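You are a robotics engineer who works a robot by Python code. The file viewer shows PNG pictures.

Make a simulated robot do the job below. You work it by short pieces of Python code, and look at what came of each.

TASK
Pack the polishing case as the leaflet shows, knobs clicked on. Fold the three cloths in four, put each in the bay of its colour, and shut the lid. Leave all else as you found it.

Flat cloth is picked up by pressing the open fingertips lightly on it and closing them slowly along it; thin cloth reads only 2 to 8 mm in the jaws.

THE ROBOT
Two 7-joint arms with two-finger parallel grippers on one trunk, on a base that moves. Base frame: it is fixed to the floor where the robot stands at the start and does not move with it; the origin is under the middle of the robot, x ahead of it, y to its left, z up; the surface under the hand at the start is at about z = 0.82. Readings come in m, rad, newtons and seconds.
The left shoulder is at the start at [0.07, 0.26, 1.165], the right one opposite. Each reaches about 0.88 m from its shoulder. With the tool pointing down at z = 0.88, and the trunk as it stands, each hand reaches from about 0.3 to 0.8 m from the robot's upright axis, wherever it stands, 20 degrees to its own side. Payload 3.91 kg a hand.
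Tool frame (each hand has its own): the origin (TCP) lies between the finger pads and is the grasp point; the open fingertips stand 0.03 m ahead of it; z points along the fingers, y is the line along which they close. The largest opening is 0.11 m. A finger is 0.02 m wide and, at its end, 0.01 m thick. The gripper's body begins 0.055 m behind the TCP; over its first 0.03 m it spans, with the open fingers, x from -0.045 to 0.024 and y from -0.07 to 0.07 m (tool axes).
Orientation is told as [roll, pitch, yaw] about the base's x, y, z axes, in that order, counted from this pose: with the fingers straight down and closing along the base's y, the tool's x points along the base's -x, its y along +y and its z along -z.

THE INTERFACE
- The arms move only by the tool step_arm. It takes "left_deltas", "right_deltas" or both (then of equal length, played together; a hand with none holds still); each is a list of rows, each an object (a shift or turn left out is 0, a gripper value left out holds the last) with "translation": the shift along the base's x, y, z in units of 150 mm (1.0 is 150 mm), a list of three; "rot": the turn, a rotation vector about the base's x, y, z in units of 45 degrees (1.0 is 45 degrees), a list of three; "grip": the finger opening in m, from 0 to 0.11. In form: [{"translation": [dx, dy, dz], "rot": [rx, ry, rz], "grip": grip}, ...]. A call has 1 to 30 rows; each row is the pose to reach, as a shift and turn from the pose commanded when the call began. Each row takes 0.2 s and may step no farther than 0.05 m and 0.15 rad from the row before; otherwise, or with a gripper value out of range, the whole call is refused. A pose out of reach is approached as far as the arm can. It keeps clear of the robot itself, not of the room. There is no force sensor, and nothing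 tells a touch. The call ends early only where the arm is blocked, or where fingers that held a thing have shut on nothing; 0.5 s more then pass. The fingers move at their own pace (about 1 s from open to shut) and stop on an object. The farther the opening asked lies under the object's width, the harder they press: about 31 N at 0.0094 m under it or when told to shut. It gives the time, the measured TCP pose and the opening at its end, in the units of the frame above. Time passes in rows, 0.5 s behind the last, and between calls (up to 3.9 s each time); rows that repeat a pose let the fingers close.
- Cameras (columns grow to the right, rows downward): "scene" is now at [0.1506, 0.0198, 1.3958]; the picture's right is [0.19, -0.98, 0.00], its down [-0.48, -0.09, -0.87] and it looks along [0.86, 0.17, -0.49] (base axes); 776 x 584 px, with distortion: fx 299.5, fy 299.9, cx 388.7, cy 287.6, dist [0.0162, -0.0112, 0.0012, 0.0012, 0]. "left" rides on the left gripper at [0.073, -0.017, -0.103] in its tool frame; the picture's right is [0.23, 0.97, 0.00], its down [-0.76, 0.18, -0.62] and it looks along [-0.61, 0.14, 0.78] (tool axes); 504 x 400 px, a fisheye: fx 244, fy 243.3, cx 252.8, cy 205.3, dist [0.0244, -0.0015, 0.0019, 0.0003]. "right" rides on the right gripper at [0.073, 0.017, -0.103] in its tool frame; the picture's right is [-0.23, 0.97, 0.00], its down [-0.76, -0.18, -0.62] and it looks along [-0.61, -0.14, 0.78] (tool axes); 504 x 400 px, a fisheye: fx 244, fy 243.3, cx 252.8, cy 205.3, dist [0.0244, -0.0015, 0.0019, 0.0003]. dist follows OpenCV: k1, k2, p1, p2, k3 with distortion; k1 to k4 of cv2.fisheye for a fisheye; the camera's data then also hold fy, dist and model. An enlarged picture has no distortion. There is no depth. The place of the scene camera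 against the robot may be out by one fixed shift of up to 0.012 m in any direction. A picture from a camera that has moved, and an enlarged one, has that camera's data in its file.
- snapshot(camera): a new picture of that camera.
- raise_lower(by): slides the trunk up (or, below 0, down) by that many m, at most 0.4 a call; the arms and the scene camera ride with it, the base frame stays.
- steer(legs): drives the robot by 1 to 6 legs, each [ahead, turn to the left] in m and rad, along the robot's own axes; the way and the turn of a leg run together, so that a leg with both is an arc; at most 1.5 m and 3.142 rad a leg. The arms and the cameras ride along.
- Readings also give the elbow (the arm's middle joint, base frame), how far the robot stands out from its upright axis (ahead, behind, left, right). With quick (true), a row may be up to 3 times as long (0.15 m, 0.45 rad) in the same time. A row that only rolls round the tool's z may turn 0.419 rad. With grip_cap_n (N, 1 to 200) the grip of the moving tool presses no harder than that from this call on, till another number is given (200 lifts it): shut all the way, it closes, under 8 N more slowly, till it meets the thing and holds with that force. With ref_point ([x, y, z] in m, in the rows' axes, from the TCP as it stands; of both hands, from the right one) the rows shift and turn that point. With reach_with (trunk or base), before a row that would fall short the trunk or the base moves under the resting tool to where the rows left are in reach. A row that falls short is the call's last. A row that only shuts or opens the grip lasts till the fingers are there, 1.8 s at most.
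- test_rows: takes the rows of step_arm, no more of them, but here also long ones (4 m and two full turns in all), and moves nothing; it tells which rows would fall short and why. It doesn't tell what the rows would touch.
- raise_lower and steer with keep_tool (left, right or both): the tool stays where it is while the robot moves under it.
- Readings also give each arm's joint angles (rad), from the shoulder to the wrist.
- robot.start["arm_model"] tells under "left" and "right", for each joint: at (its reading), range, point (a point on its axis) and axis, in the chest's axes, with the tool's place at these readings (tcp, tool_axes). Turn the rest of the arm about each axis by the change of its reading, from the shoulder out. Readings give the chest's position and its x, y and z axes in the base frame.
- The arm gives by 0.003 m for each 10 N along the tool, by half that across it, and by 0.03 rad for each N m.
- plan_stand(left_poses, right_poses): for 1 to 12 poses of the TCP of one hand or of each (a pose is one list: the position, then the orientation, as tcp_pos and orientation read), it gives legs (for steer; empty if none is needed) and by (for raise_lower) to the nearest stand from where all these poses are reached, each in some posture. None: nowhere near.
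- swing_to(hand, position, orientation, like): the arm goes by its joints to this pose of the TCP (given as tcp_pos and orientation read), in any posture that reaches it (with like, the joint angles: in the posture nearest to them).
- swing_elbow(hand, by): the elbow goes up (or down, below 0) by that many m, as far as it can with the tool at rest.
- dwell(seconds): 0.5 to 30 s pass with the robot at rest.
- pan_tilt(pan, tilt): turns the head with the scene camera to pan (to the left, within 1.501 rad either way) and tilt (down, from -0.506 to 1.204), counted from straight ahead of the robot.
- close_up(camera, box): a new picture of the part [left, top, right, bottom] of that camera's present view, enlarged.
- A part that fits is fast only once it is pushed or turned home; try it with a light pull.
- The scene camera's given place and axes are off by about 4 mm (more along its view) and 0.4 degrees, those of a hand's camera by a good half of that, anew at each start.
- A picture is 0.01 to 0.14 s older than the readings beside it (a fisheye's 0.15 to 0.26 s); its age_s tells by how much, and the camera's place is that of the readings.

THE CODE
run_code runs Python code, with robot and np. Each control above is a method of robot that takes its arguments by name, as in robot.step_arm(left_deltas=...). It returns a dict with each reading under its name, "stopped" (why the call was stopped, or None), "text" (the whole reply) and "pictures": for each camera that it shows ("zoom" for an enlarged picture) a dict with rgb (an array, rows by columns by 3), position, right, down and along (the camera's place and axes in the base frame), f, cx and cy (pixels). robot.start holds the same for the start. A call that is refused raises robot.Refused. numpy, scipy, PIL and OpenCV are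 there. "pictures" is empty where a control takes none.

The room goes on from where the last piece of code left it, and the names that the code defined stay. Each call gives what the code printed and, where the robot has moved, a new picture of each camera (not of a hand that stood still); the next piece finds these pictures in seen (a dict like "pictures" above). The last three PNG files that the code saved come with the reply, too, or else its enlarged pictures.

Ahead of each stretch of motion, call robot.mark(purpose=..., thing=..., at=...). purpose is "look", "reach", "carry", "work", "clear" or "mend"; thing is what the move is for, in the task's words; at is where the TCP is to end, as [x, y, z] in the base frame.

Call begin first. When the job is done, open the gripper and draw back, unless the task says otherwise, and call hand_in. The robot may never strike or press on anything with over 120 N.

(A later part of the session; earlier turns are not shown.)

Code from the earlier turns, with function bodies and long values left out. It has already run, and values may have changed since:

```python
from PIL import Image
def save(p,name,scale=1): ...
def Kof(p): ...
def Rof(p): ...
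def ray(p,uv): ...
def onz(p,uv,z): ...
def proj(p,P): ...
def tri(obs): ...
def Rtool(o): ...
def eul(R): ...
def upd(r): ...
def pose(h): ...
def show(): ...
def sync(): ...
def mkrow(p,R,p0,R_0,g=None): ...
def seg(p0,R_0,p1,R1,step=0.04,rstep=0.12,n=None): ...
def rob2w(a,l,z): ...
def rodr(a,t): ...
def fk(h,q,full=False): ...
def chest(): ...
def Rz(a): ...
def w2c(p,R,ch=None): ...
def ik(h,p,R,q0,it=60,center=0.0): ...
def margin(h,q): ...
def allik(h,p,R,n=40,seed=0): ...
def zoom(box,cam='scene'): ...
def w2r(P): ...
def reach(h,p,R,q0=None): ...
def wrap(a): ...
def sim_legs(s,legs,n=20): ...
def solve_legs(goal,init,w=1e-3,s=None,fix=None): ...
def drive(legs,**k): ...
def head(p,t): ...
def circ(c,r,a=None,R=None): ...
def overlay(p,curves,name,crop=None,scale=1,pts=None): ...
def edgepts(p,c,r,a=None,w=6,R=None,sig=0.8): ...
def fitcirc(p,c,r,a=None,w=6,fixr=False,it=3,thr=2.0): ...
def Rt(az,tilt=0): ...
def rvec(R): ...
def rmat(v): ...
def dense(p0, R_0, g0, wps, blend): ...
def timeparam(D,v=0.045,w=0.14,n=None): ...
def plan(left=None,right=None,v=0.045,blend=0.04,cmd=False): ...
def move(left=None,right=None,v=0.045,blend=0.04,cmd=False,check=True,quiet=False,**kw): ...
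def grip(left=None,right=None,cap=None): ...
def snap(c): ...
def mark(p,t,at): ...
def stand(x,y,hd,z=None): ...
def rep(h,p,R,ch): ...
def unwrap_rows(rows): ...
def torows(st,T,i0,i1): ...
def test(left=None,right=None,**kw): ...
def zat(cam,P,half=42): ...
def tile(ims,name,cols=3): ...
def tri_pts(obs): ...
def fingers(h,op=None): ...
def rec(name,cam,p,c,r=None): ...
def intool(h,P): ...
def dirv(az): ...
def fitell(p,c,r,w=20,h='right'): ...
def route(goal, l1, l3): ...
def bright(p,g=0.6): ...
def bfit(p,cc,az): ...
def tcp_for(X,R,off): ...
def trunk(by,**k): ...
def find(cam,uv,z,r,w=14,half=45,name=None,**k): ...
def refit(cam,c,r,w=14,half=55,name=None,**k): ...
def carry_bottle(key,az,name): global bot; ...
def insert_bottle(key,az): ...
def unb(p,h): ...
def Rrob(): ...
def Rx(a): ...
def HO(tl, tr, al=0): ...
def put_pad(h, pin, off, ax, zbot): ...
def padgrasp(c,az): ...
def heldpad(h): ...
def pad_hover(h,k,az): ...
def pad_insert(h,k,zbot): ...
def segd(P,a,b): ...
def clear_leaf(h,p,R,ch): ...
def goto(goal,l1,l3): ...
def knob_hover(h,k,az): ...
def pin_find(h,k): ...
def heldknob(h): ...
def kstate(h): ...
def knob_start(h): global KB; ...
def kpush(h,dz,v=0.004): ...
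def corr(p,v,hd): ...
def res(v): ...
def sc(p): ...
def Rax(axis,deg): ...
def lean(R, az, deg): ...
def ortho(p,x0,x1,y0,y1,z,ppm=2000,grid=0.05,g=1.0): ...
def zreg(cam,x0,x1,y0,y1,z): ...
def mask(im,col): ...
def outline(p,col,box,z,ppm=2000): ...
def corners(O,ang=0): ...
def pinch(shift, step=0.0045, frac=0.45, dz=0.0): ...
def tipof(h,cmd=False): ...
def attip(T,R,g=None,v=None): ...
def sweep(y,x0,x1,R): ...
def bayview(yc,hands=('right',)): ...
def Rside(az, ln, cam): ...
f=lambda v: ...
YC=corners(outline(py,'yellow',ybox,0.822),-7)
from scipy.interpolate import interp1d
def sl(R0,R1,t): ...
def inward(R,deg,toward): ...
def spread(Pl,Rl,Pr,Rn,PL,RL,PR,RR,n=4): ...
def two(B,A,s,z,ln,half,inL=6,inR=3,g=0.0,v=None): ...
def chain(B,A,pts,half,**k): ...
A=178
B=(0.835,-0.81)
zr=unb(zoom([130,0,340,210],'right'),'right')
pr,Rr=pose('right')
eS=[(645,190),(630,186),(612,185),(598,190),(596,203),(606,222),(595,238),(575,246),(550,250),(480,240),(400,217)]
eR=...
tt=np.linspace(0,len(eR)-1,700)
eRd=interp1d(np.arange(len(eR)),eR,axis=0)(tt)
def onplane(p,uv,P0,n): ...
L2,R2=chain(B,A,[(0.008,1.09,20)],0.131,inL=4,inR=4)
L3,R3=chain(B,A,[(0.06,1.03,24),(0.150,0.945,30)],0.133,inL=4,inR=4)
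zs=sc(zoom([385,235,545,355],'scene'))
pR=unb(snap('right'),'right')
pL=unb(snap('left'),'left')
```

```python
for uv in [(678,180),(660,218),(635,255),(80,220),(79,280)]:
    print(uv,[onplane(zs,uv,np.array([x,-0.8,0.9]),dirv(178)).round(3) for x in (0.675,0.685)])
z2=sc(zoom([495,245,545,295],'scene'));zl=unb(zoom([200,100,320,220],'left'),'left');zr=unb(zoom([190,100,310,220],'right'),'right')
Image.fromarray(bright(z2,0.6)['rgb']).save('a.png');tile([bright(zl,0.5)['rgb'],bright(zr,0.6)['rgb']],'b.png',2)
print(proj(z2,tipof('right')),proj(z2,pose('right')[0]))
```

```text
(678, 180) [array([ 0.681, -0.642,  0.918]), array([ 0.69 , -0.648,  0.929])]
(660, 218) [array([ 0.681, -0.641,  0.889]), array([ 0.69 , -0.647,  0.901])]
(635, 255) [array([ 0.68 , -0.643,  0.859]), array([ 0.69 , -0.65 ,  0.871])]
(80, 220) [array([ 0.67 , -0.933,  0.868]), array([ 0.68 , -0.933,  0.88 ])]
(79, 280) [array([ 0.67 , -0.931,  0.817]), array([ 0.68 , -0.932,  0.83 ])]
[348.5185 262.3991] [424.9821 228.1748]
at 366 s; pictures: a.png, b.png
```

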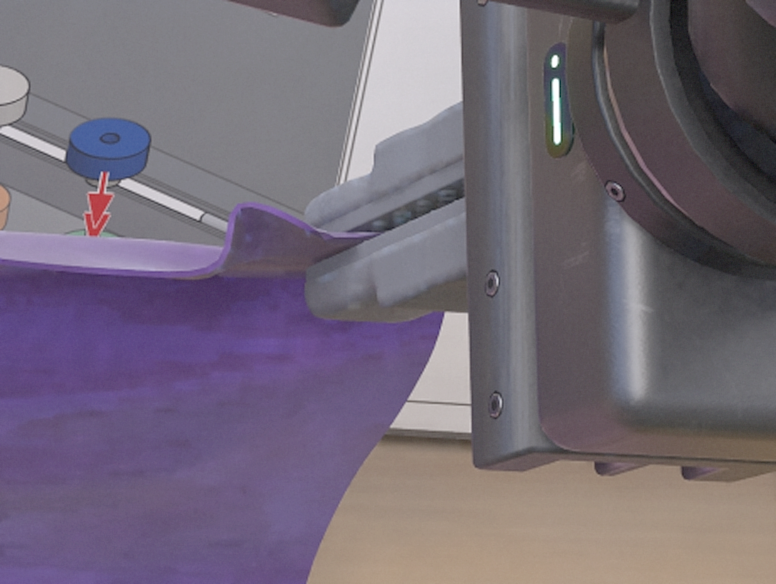

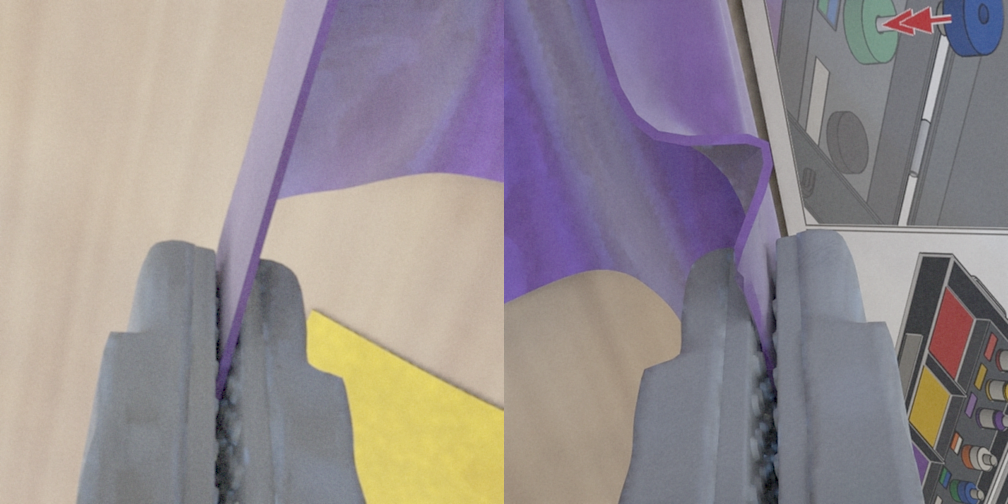

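```python
A=182;B=(0.8065,-0.788)
def lowest(p,R,g=0.02):
    pts=[[x,y,z] for x in(-0.045,0.024) for y in(-0.07,0.07) for z in(-0.055,-0.085)]
    f=[[x,y,0.03] for x in(-0.01,0.01) for y in(-g/2-0.01,g/2+0.01)]
    return (np.array(pts)@R.T+p)[:,2].min().round(4),(np.array(f)@R.T+p)[:,2].min().round(4)
Lw=[];Rw=[]
for s,z,ln,half,ir in [(0.085,0.925,35,0.130,9),(0.05,0.886,41,0.129,14),(0.023,0.840,45,0.128,16)]:
    l,r=two(B,A,s,z,ln,half,inL=4,inR=ir);Lw.append(l);Rw.append(r)
print(lowest(*Lw[-1][:2],0.016),lowest(*Rw[-1][:2],0.016))
mark('work','purple cloth',Lw[-1][0])
move(left=Lw,right=Rw,v=0.025)
```

```text
(np.float64(0.8482), np.float64(0.8268)) (np.float64(0.8395), np.float64(0.8253))
left 8 rows; at [ 0.8083 -0.9201  0.8617] err mm [-0.9 -2.   0.5] rot [-0.     0.005 -0.   ] open 0.002 q [1.484, -0.38, -2.243, 1.656, -1.353, -0.845, -0.909]
right 8 rows; at [ 0.7975 -0.6516  0.8612] err mm [-1.6  0.3  0.8] rot [ 0.001 -0.004 -0.004] open 0.002 q [1.332, 1.107, -2.239, 2.061, 0.161, -0.585, -3.0]
at 368 s; pictures: scene, right, left
```

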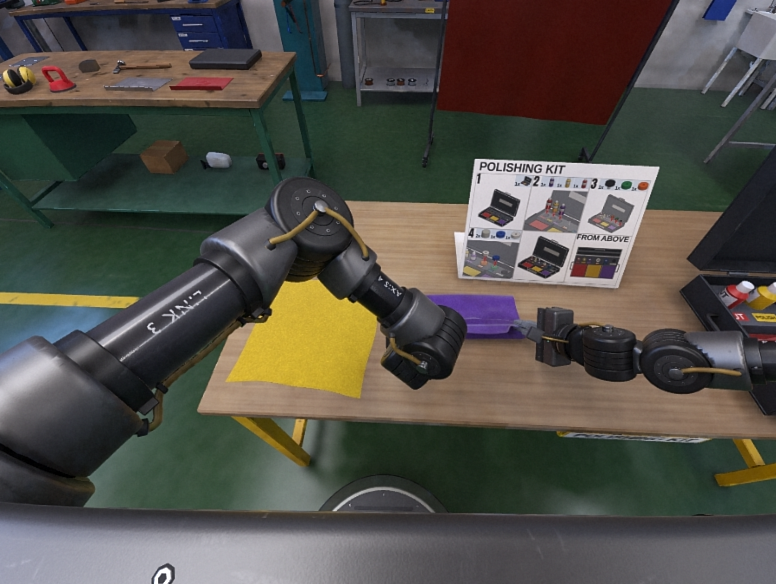

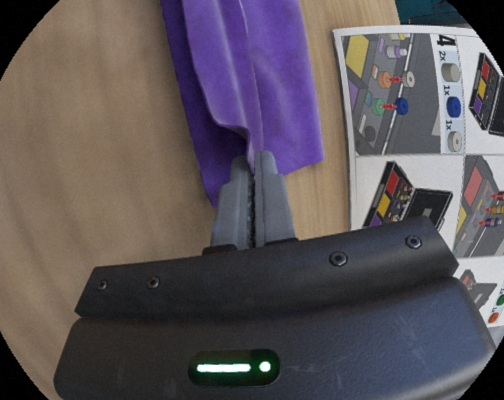

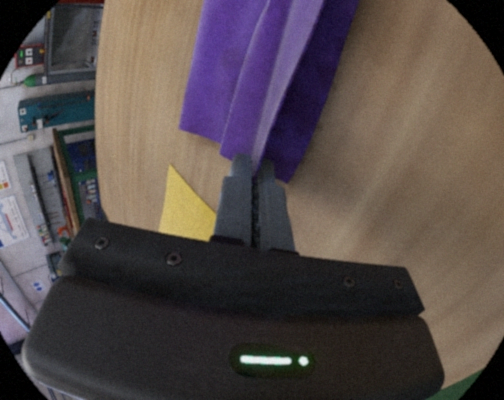

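```python
zs=sc(zoom([425,275,545,365],'scene'));zl=unb(zoom([150,0,370,220],'left'),'left');zr=unb(zoom([140,10,350,220],'right'),'right')
Image.fromarray(bright(zs,0.6)['rgb']).save('a.png');tile([bright(zl,0.5)['rgb'],bright(zr,0.6)['rgb']],'b.png',2)
b_=(0.62,0.86,-0.98,-0.6)
tile([ortho(p_,*b_,0.826,2000,grid=0.02,g=0.6) for p_ in (zl,zr)],'c.png',2)
```

```text
at 368 s; pictures: a.png, b.png, c.png
```

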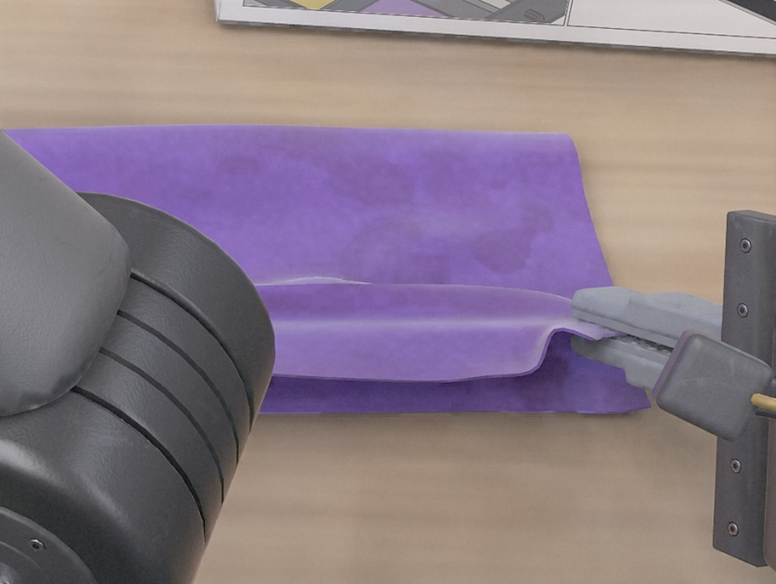

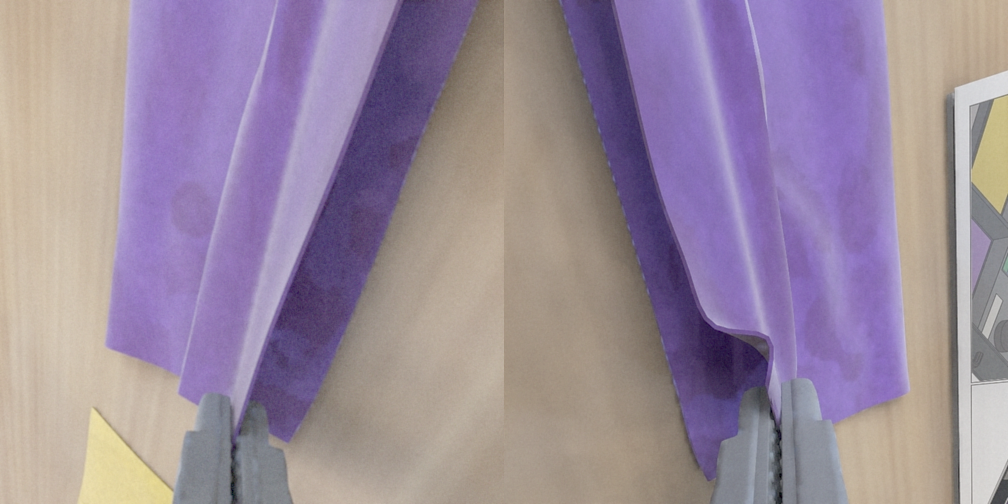

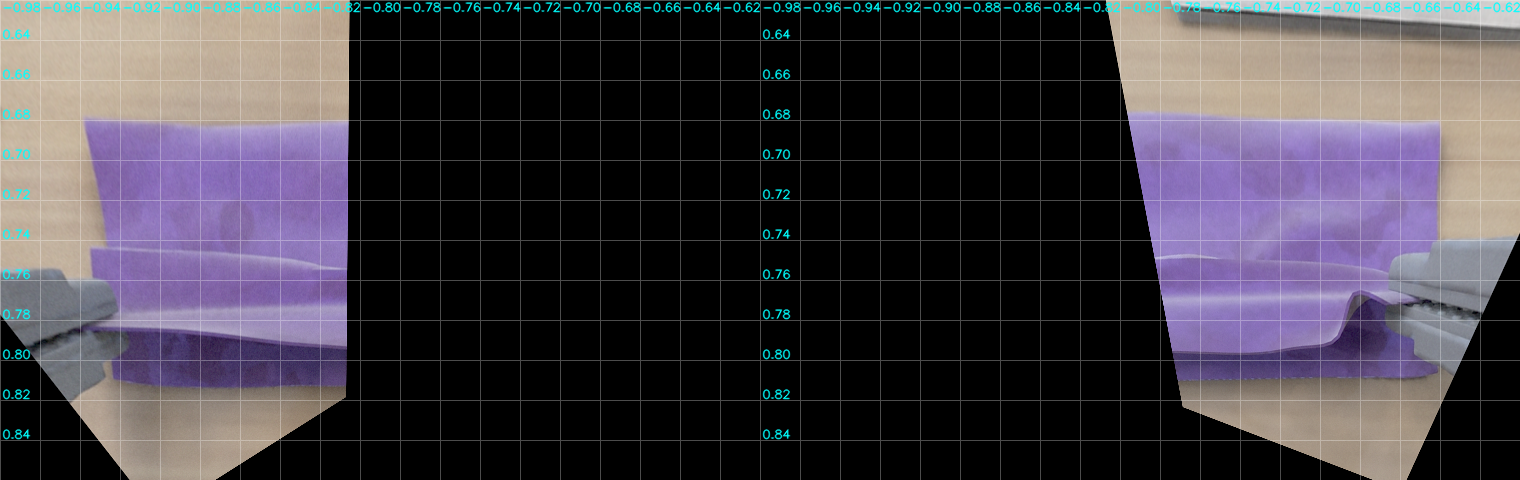

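```python
l,r=two(B,A,0.008,0.841,45,0.128,inL=4,inR=14)
print(test(left=[l],right=[r]))
mark('work','purple cloth',l[0])
move(left=[l],right=[r],v=0.01)
zs=sc(zoom([425,275,545,365],'scene'));zl=unb(zoom([150,0,370,220],'left'),'left');zr=unb(zoom([140,10,350,220],'right'),'right')
Image.fromarray(bright(zs,0.6)['rgb']).save('a.png');tile([bright(zl,0.5)['rgb'],bright(zr,0.6)['rgb']],'b.png',2)
tile([ortho(p_,*b_,0.826,2000,grid=0.02,g=0.6) for p_ in (zl,zr)],'c.png',2)
```

```text
(1, 'every row is in reach')
left 2 rows; at [ 0.8245 -0.9175  0.8622] err mm [0.3 0.1 0. ] rot [-0.005  0.004  0.002] open 0.002 q [1.47, -0.414, -2.243, 1.679, -1.428, -0.838, -0.819]
right 2 rows; at [ 0.8142 -0.653   0.8618] err mm [-0.2 -0.6  0.2] rot [ 0.001 -0.001 -0.003] open 0.002 q [1.496, 1.021, -2.562, 2.117, 0.377, -0.677, -3.004]
at 369 s; pictures: scene, right, left, a.png, b.png, c.png
```

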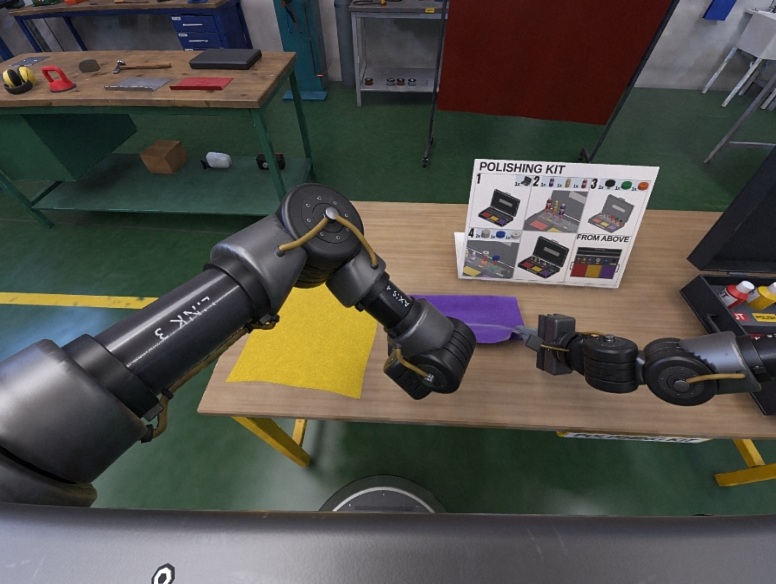

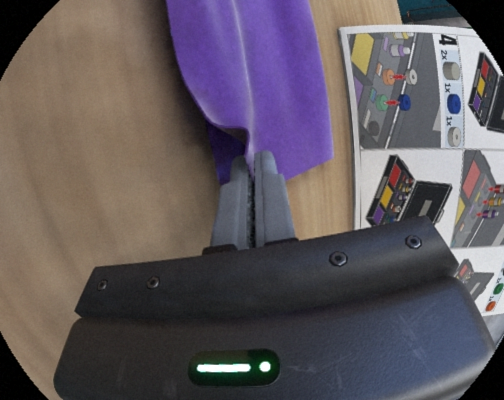

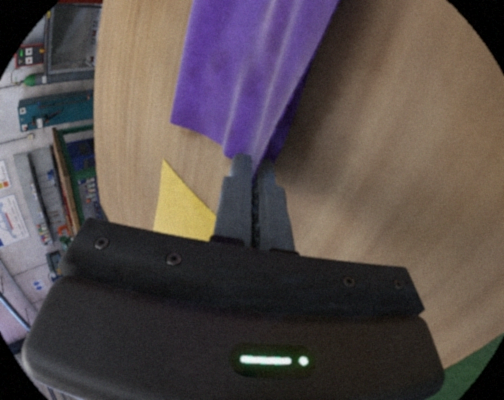

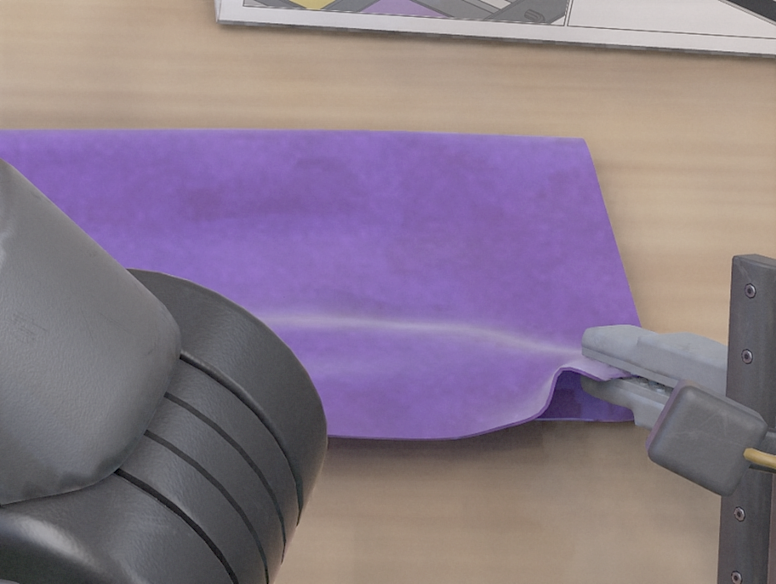

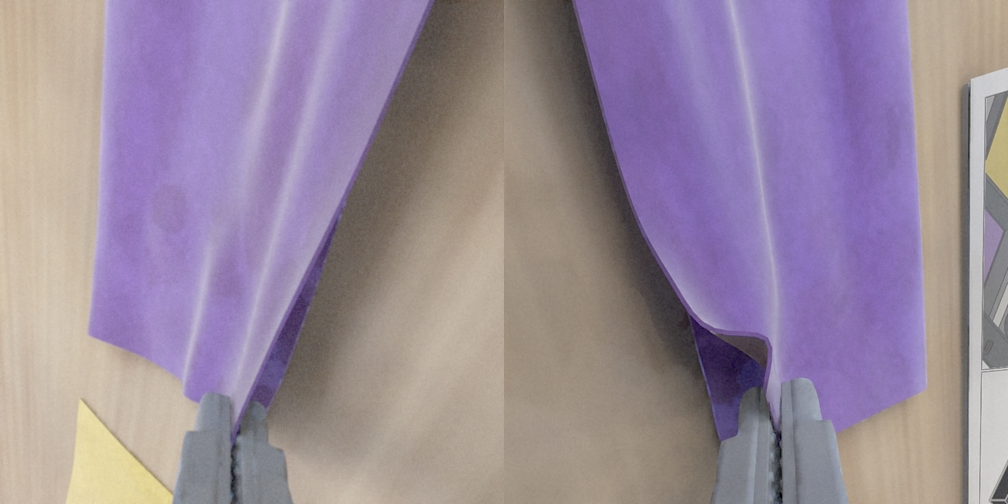

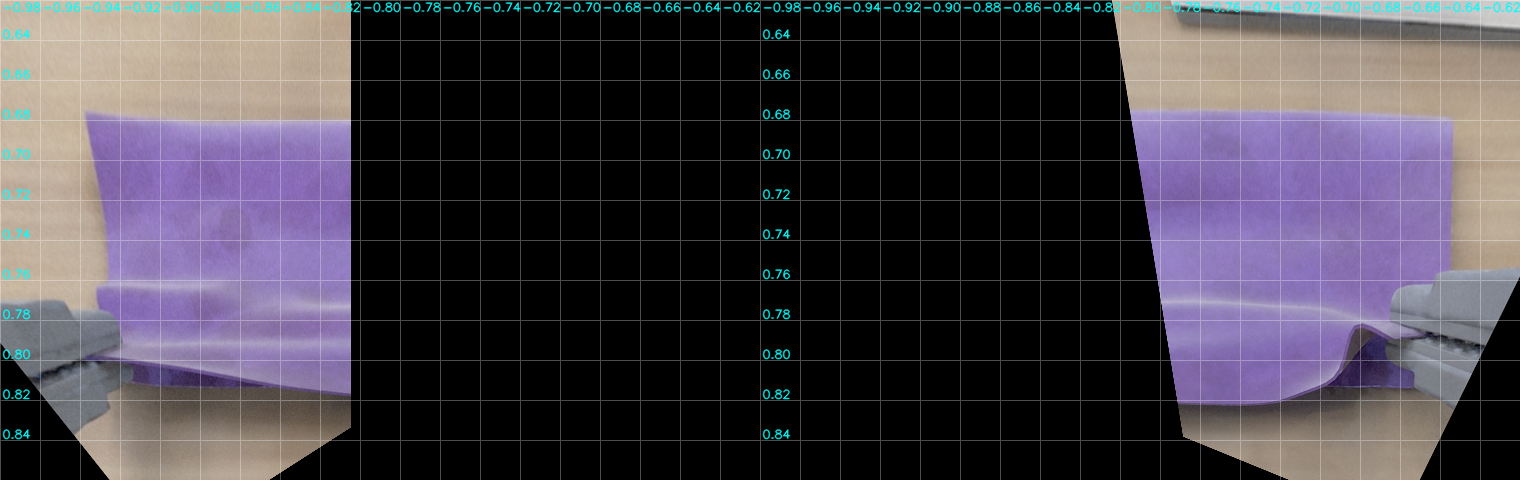

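```python
print(YC)
YCa=np.array([[0.6295,-1.274],[0.6605,-0.985],[0.921,-1.3095],[0.952,-1.021]])
ML=(YCa[0]+YCa[2])/2;MR=(YCa[1]+YCa[3])/2;u=(MR-ML)/np.linalg.norm(MR-ML);AY=np.degrees(np.arctan2(u[1],u[0]))+90;print(ML,MR,AY)
PLy=np.r_[ML+0.024*u,0.905];PRy=np.r_[MR-0.024*u,0.905]
pl,Rl=pose('left');pr,Rr=pose('right')
Lw=[(pl-0.036*Rl[:,2]+[0,-0.012,-0.004],Rl,0.016,0.018),(pl+[0.02,-0.12,0.075],sl(Rl,Rt(AY-90),0.4),0.03,None),(PLy,Rt(AY-90),0.04,None)]
Rw=[(pr-0.036*Rr[:,2]+[0,0.004,-0.002],sl(Rr,Rt(AY+90),0.08),0.016,0.018),(pr+[0.015,-0.09,0.085],sl(Rr,Rt(AY+90),0.4),0.03,None),(PRy,Rt(AY+90),0.04,None)]
print(test(left=Lw,right=Rw))
```

```text
{'FL': array([ 0.6295, -1.274 ]), 'FR': array([ 0.6605, -0.985 ]), 'NL': array([ 0.921 , -1.3095]), 'NR': array([ 0.952, -1.021])}
[ 0.7752 -1.2917] [ 0.8062 -1.003 ] 173.87223578164597
(12, 'left hand would fall short: row 2 (row 2: joint 2, 5 at its end (1 is at the shoulder); short by 0.014 m and 0.0 rad; another posture of the arm reaches the last pose; with reach_with the robot looks for a place from which the rows are in reach)')
at 370 s; pictures: scene
```

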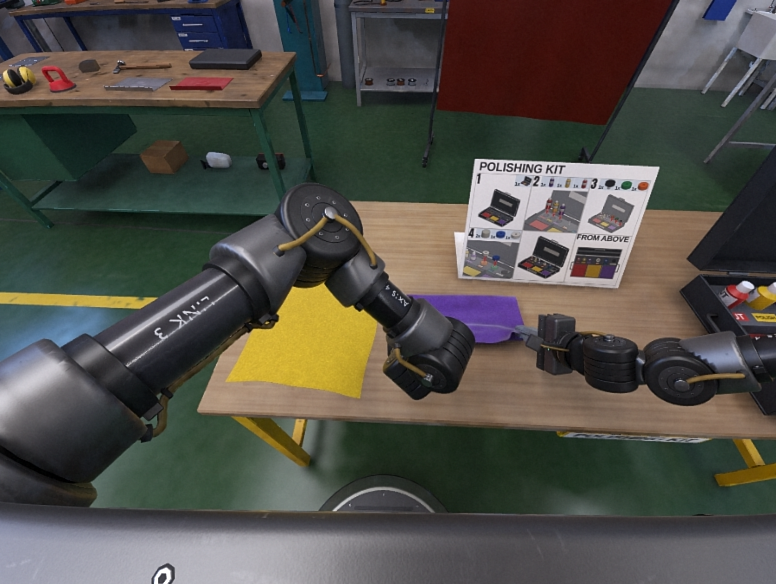

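```python
Lw[0]=(pl-0.034*Rl[:,2]+[0,-0.02,-0.004],inward(sl(Rl,Rt(AY-90),0.08),6,[0,1,0]),0.016,0.018)
Lw[1]=(Lw[1][0],inward(Lw[1][1],6,[0,1,0]),0.03,None)
print(test(left=Lw,right=Rw,blend=0.015))
mark('clear','purple cloth',Lw[0][0])
grip(left=0.016,right=0.016)
mark('reach','yellow cloth',PLy)
move(left=Lw,right=Rw,blend=0.015)
```

```text
(12, 'every row is in reach')
left opening 0.0159 None
right opening 0.016 None
left 12 rows; at [ 0.7779 -1.2692  0.9051] err mm [ 0.1 -1.3  0.1] rot [ 0.002 -0.002  0.002] open 0.0399 q [1.717, 0.627, -2.162, 1.772, -1.052, 0.021, -2.133]
right 12 rows; at [ 0.8045 -1.0275  0.905 ] err mm [ 0.8 -0.6  0. ] rot [ 0.002  0.003 -0.001] open 0.039 q [1.628, -0.199, -2.011, 1.388, -1.138, 0.131, -1.428]
at 373 s; pictures: scene, right, left
```

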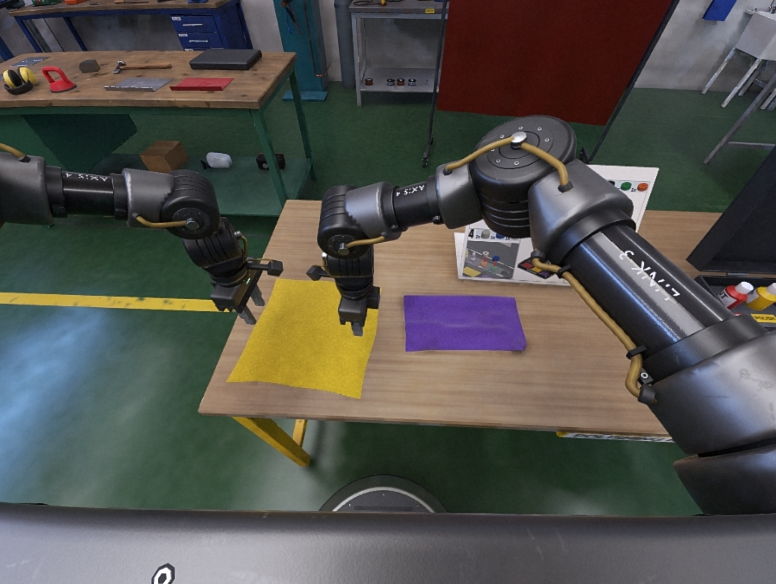

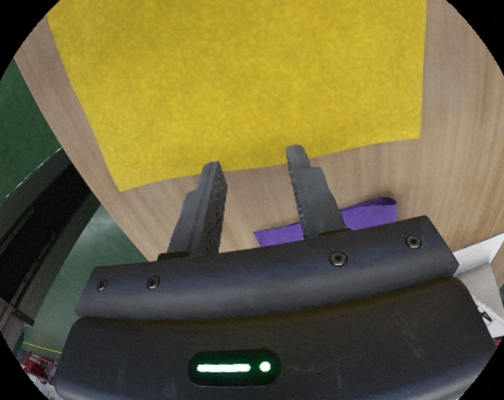

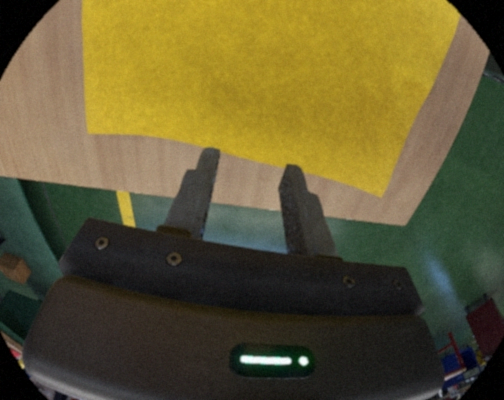

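```python
zs=sc(zoom([395,275,540,375],'scene'))
Image.fromarray(bright(zs,0.6)['rgb']).save('a.png')
pR=unb(snap('right'),'right');pL=unb(snap('left'),'left')
b_=(0.60,0.98,-1.35,-0.90)
tile([ortho(p_,*b_,0.823,1600,grid=0.02,g=0.8) for p_ in (pL,pR)],'b.png',2)
Image.fromarray(ortho(zs,0.64,0.88,-0.98,-0.6,0.826,2500,grid=0.02,g=0.7)).save('c.png')
print([onz(pL,uv,0.823) for uv in((88,133),(384,196))],[onz(pR,uv,0.823) for uv in((121,191),(420,138))])
```

```text
[array([ 0.6307, -1.2769,  0.823 ]), array([ 0.9232, -1.3134,  0.823 ])] [array([ 0.9489, -1.0223,  0.823 ]), array([ 0.6576, -0.9841,  0.823 ])]
at 373 s; pictures: a.png, b.png, c.png
```

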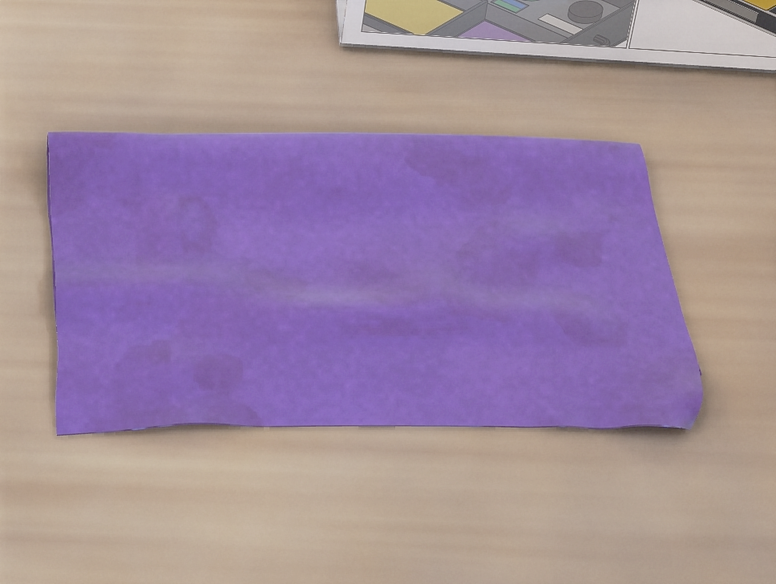

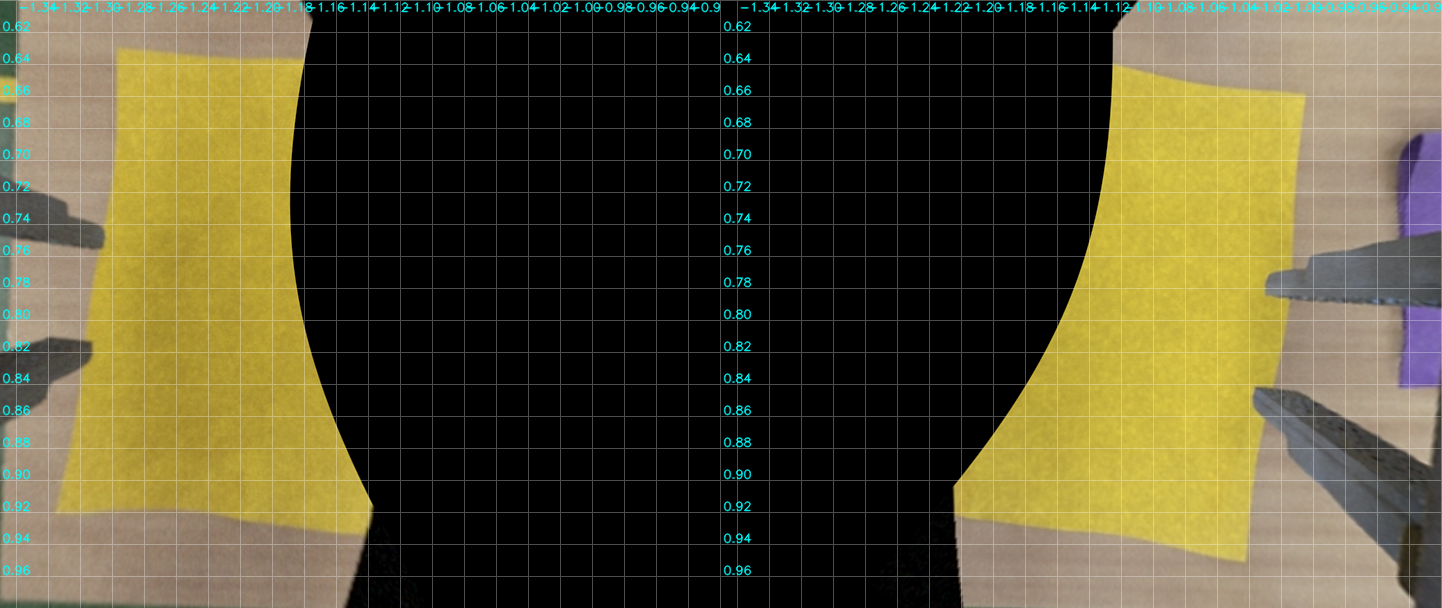

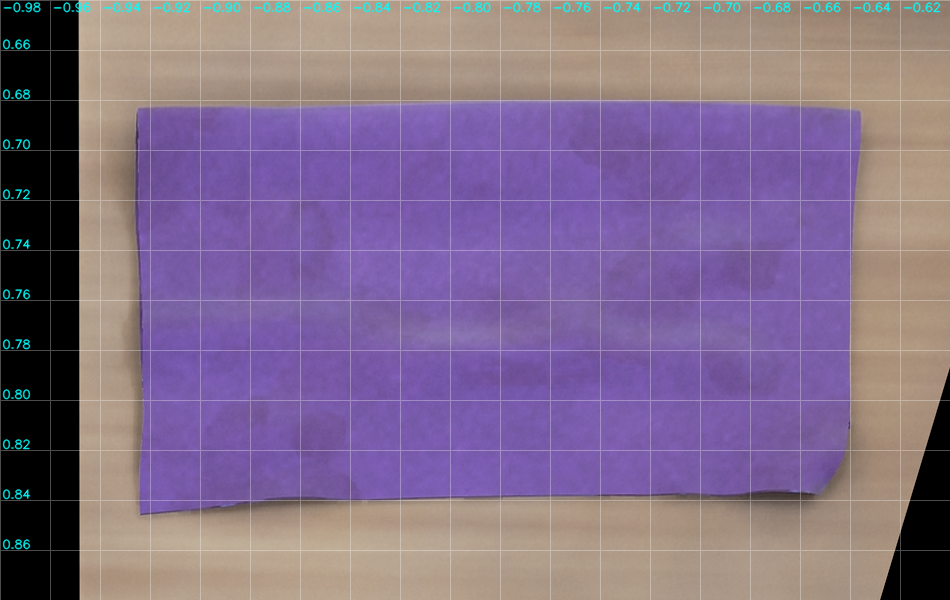

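```python
AY=174.5
PLy=np.array([0.780,-1.268,0.850]);PRy=np.array([0.8025,-1.022,0.850])
mark('reach','yellow cloth',PLy)
move(left=[(PLy+[0,0,0.012],Rt(AY-90),0.036,0.03),(PLy,Rt(AY-90),0.036,0.008)],right=[(PRy+[0,0,0.012],Rt(AY+90),0.036,0.03),(PRy,Rt(AY+90),0.036,0.008)],blend=0.005)
```

```text
left 4 rows; at [ 0.78   -1.2675  0.8518] err mm [0.  0.5 1.8] rot [ 0.  0. -0.] open 0.0359 q [1.59, 0.609, -2.145, 1.693, -1.011, -0.049, -2.175]
right 4 rows; at [ 0.8015 -1.0219  0.8517] err mm [-1.   0.1  1.7] rot [0.    0.002 0.002] open 0.036 q [1.543, -0.213, -2.098, 1.309, -1.058, 0.101, -1.489]
at 375 s; pictures: scene, right, left
```

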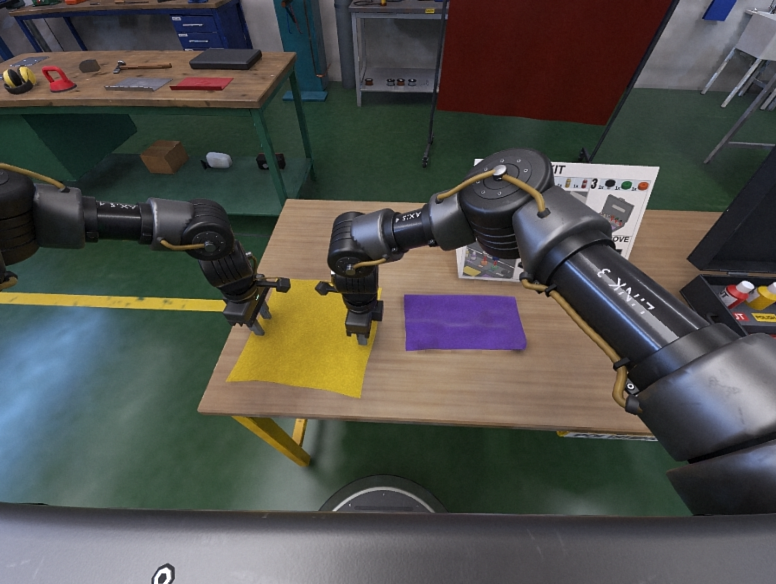

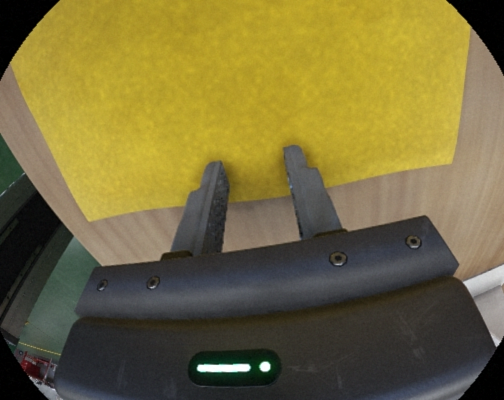

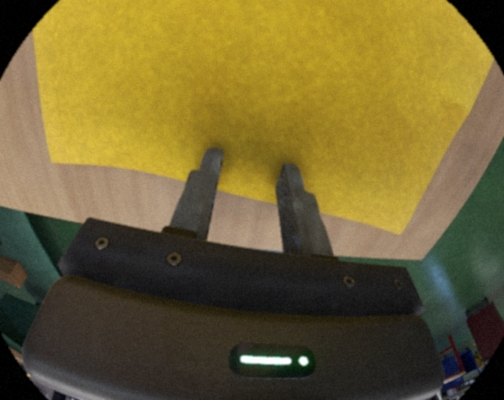

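```python
mark('work','yellow cloth',PLy)
pinch({'left':[0,0,0],'right':[0,0,0]},step=0.005)
pR=unb(snap('right'),'right');pL=unb(snap('left'),'left');zs=sc(zoom([215,260,395,410],'scene'))
b_=(0.60,0.98,-1.35,-0.94)
tile([ortho(p_,*b_,0.823,1600,grid=0.02,g=0.8) for p_ in (pL,pR)],'b.png',2)
Image.fromarray(zs['rgb']).save('a.png')
```

```text
left opening 0.009 give [0.1 1.5 1.8] None
right opening 0.0023 give [-0.2 -0.2  1.7] None
at 392 s; pictures: scene, right, left, b.png, a.png
```

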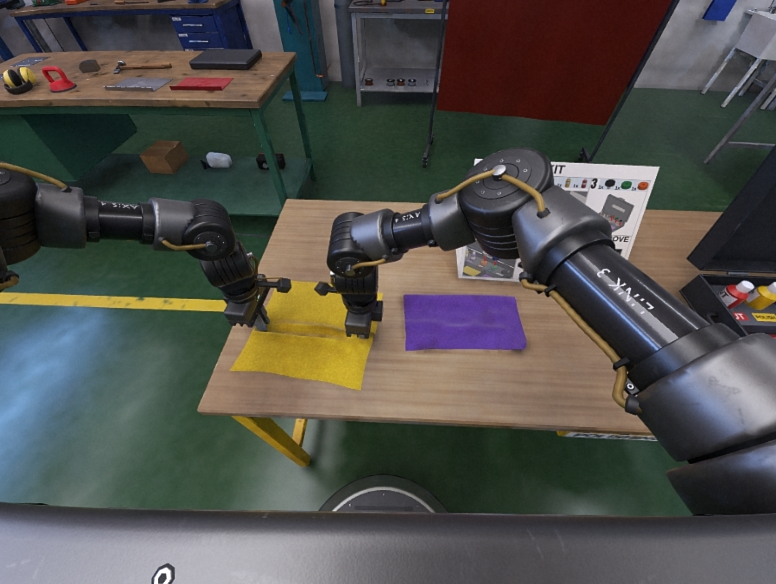

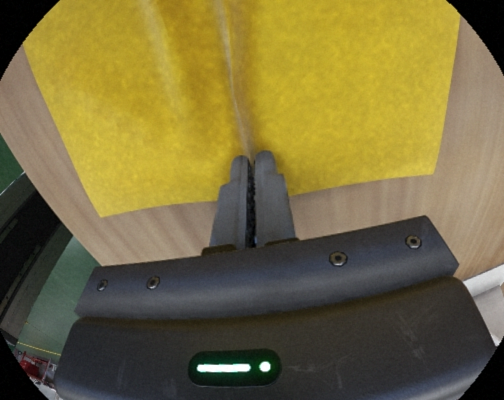

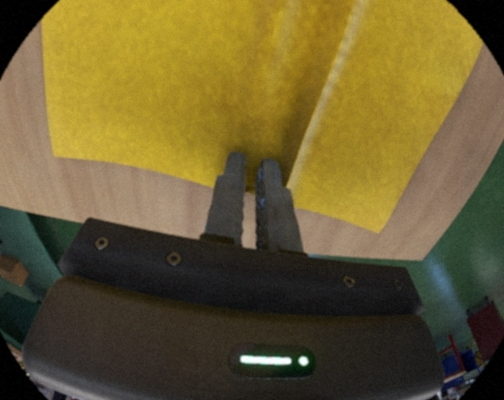

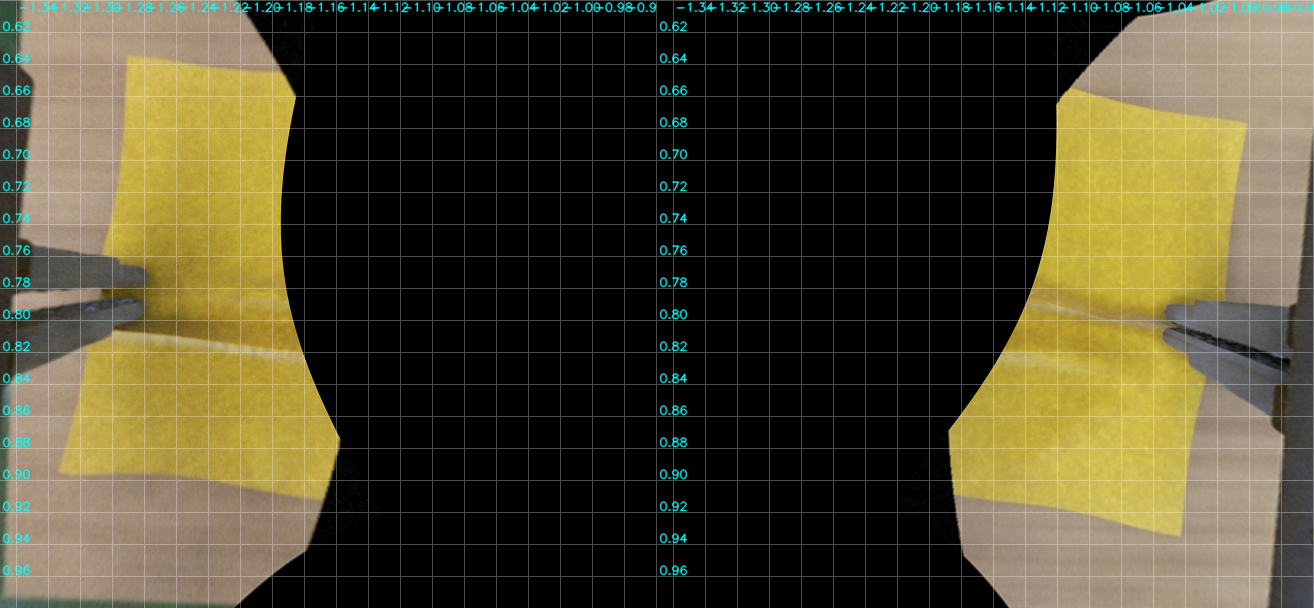

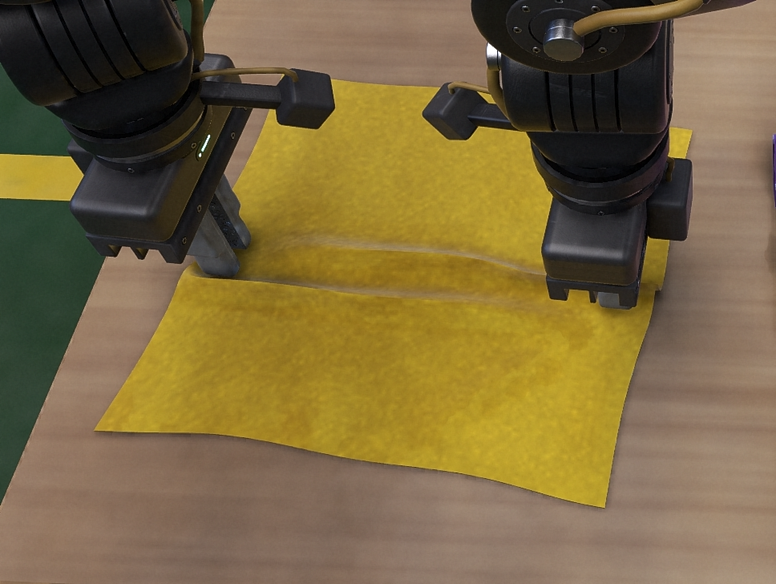

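```python
mark('mend','yellow cloth',PLy+[0,0,0.025])
move(left=[(PLy+[0,0,0.012],Rt(AY-90),0.009,0.015),(PLy+[0,0,0.025],Rt(AY-90),0.044,0.015)],blend=0.005,grip_cap_n=200)
pL=unb(snap('left'),'left');zs=sc(zoom([215,260,395,410],'scene'))
tile([ortho(p_,*b_,0.823,1600,grid=0.02,g=0.8) for p_ in (pL,zs)],'b.png',2)
Image.fromarray(zs['rgb']).save('a.png')
```

```text
left 2 rows; at [ 0.7802 -1.2689  0.8737] err mm [ 0.2 -0.9 -1.3] rot [ 0.002 -0.005 -0.002] open 0.0439 q [1.634, 0.625, -2.131, 1.728, -1.047, -0.023, -2.161]
at 393 s; pictures: scene, left, b.png, a.png
```

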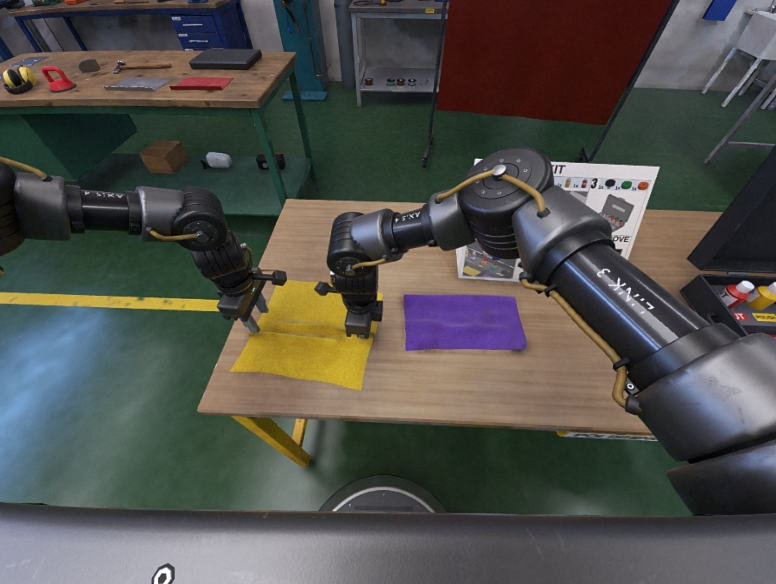

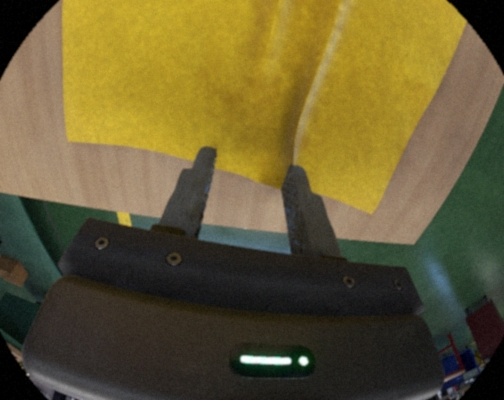

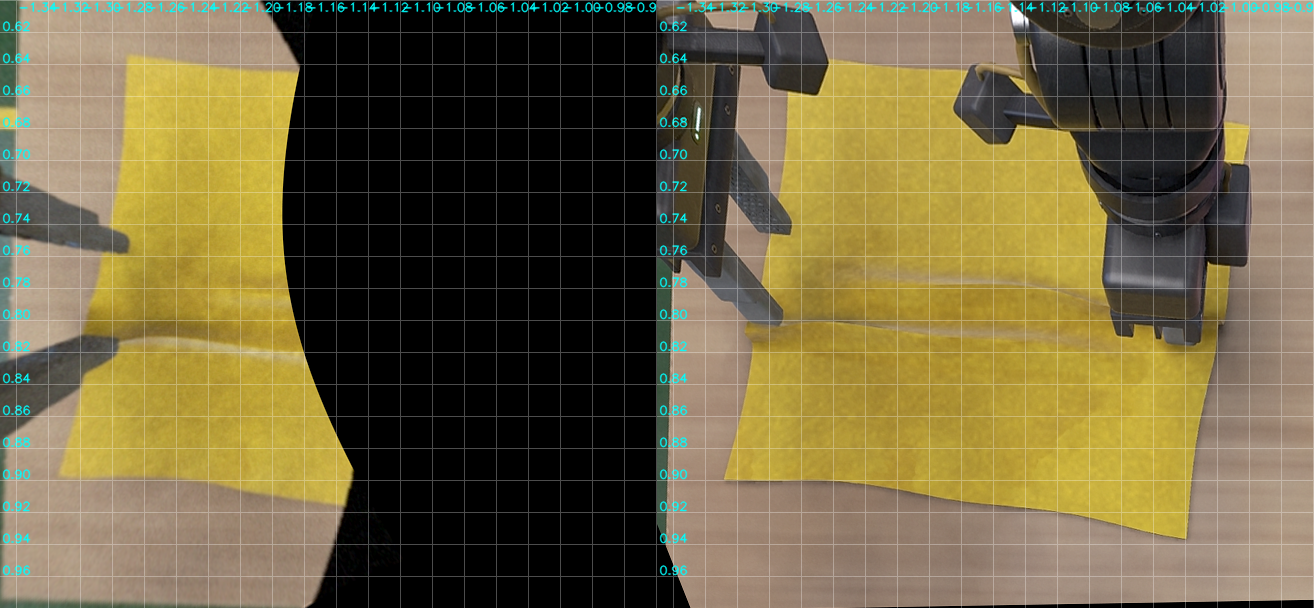

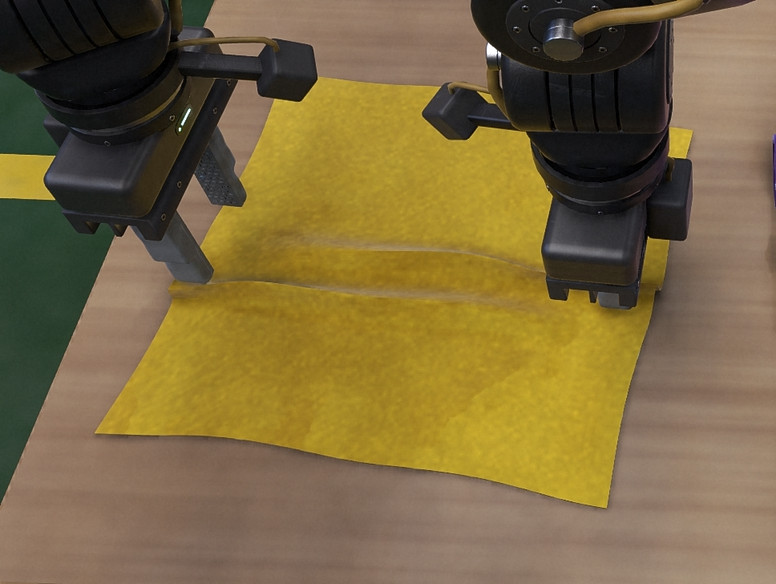

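```python
PLy=np.array([0.781,-1.267,0.850]);RLy=Rt(AY-90)
mark('mend','yellow cloth',PLy)
move(left=[(PLy+[0,0,0.018],RLy,0.018,0.004),(PLy+[0,0,0.0055],RLy,0.018,0.008)],blend=0.002,quiet=True)
grip(left=0.046)
move(left=[(PLy+[0,0,-0.0003],RLy,0.046,0.006)])
pL=unb(snap('left'),'left');zs=sc(zoom([215,260,395,410],'scene'))
tile([ortho(p_,*b_,0.823,1600,grid=0.02,g=0.8) for p_ in (pL,zs)],'b.png',2)
Image.fromarray(zs['rgb']).save('a.png')
```

```text
left opening 0.0461 None
left 1 rows; at [ 0.7805 -1.267   0.8525] err mm [-0.5  0.   2.8] rot [ 0.001 -0.007  0.002] open 0.0461 q [1.587, 0.609, -2.135, 1.689, -1.019, -0.042, -2.176]
at 396 s; pictures: scene, left, b.png, a.png
```

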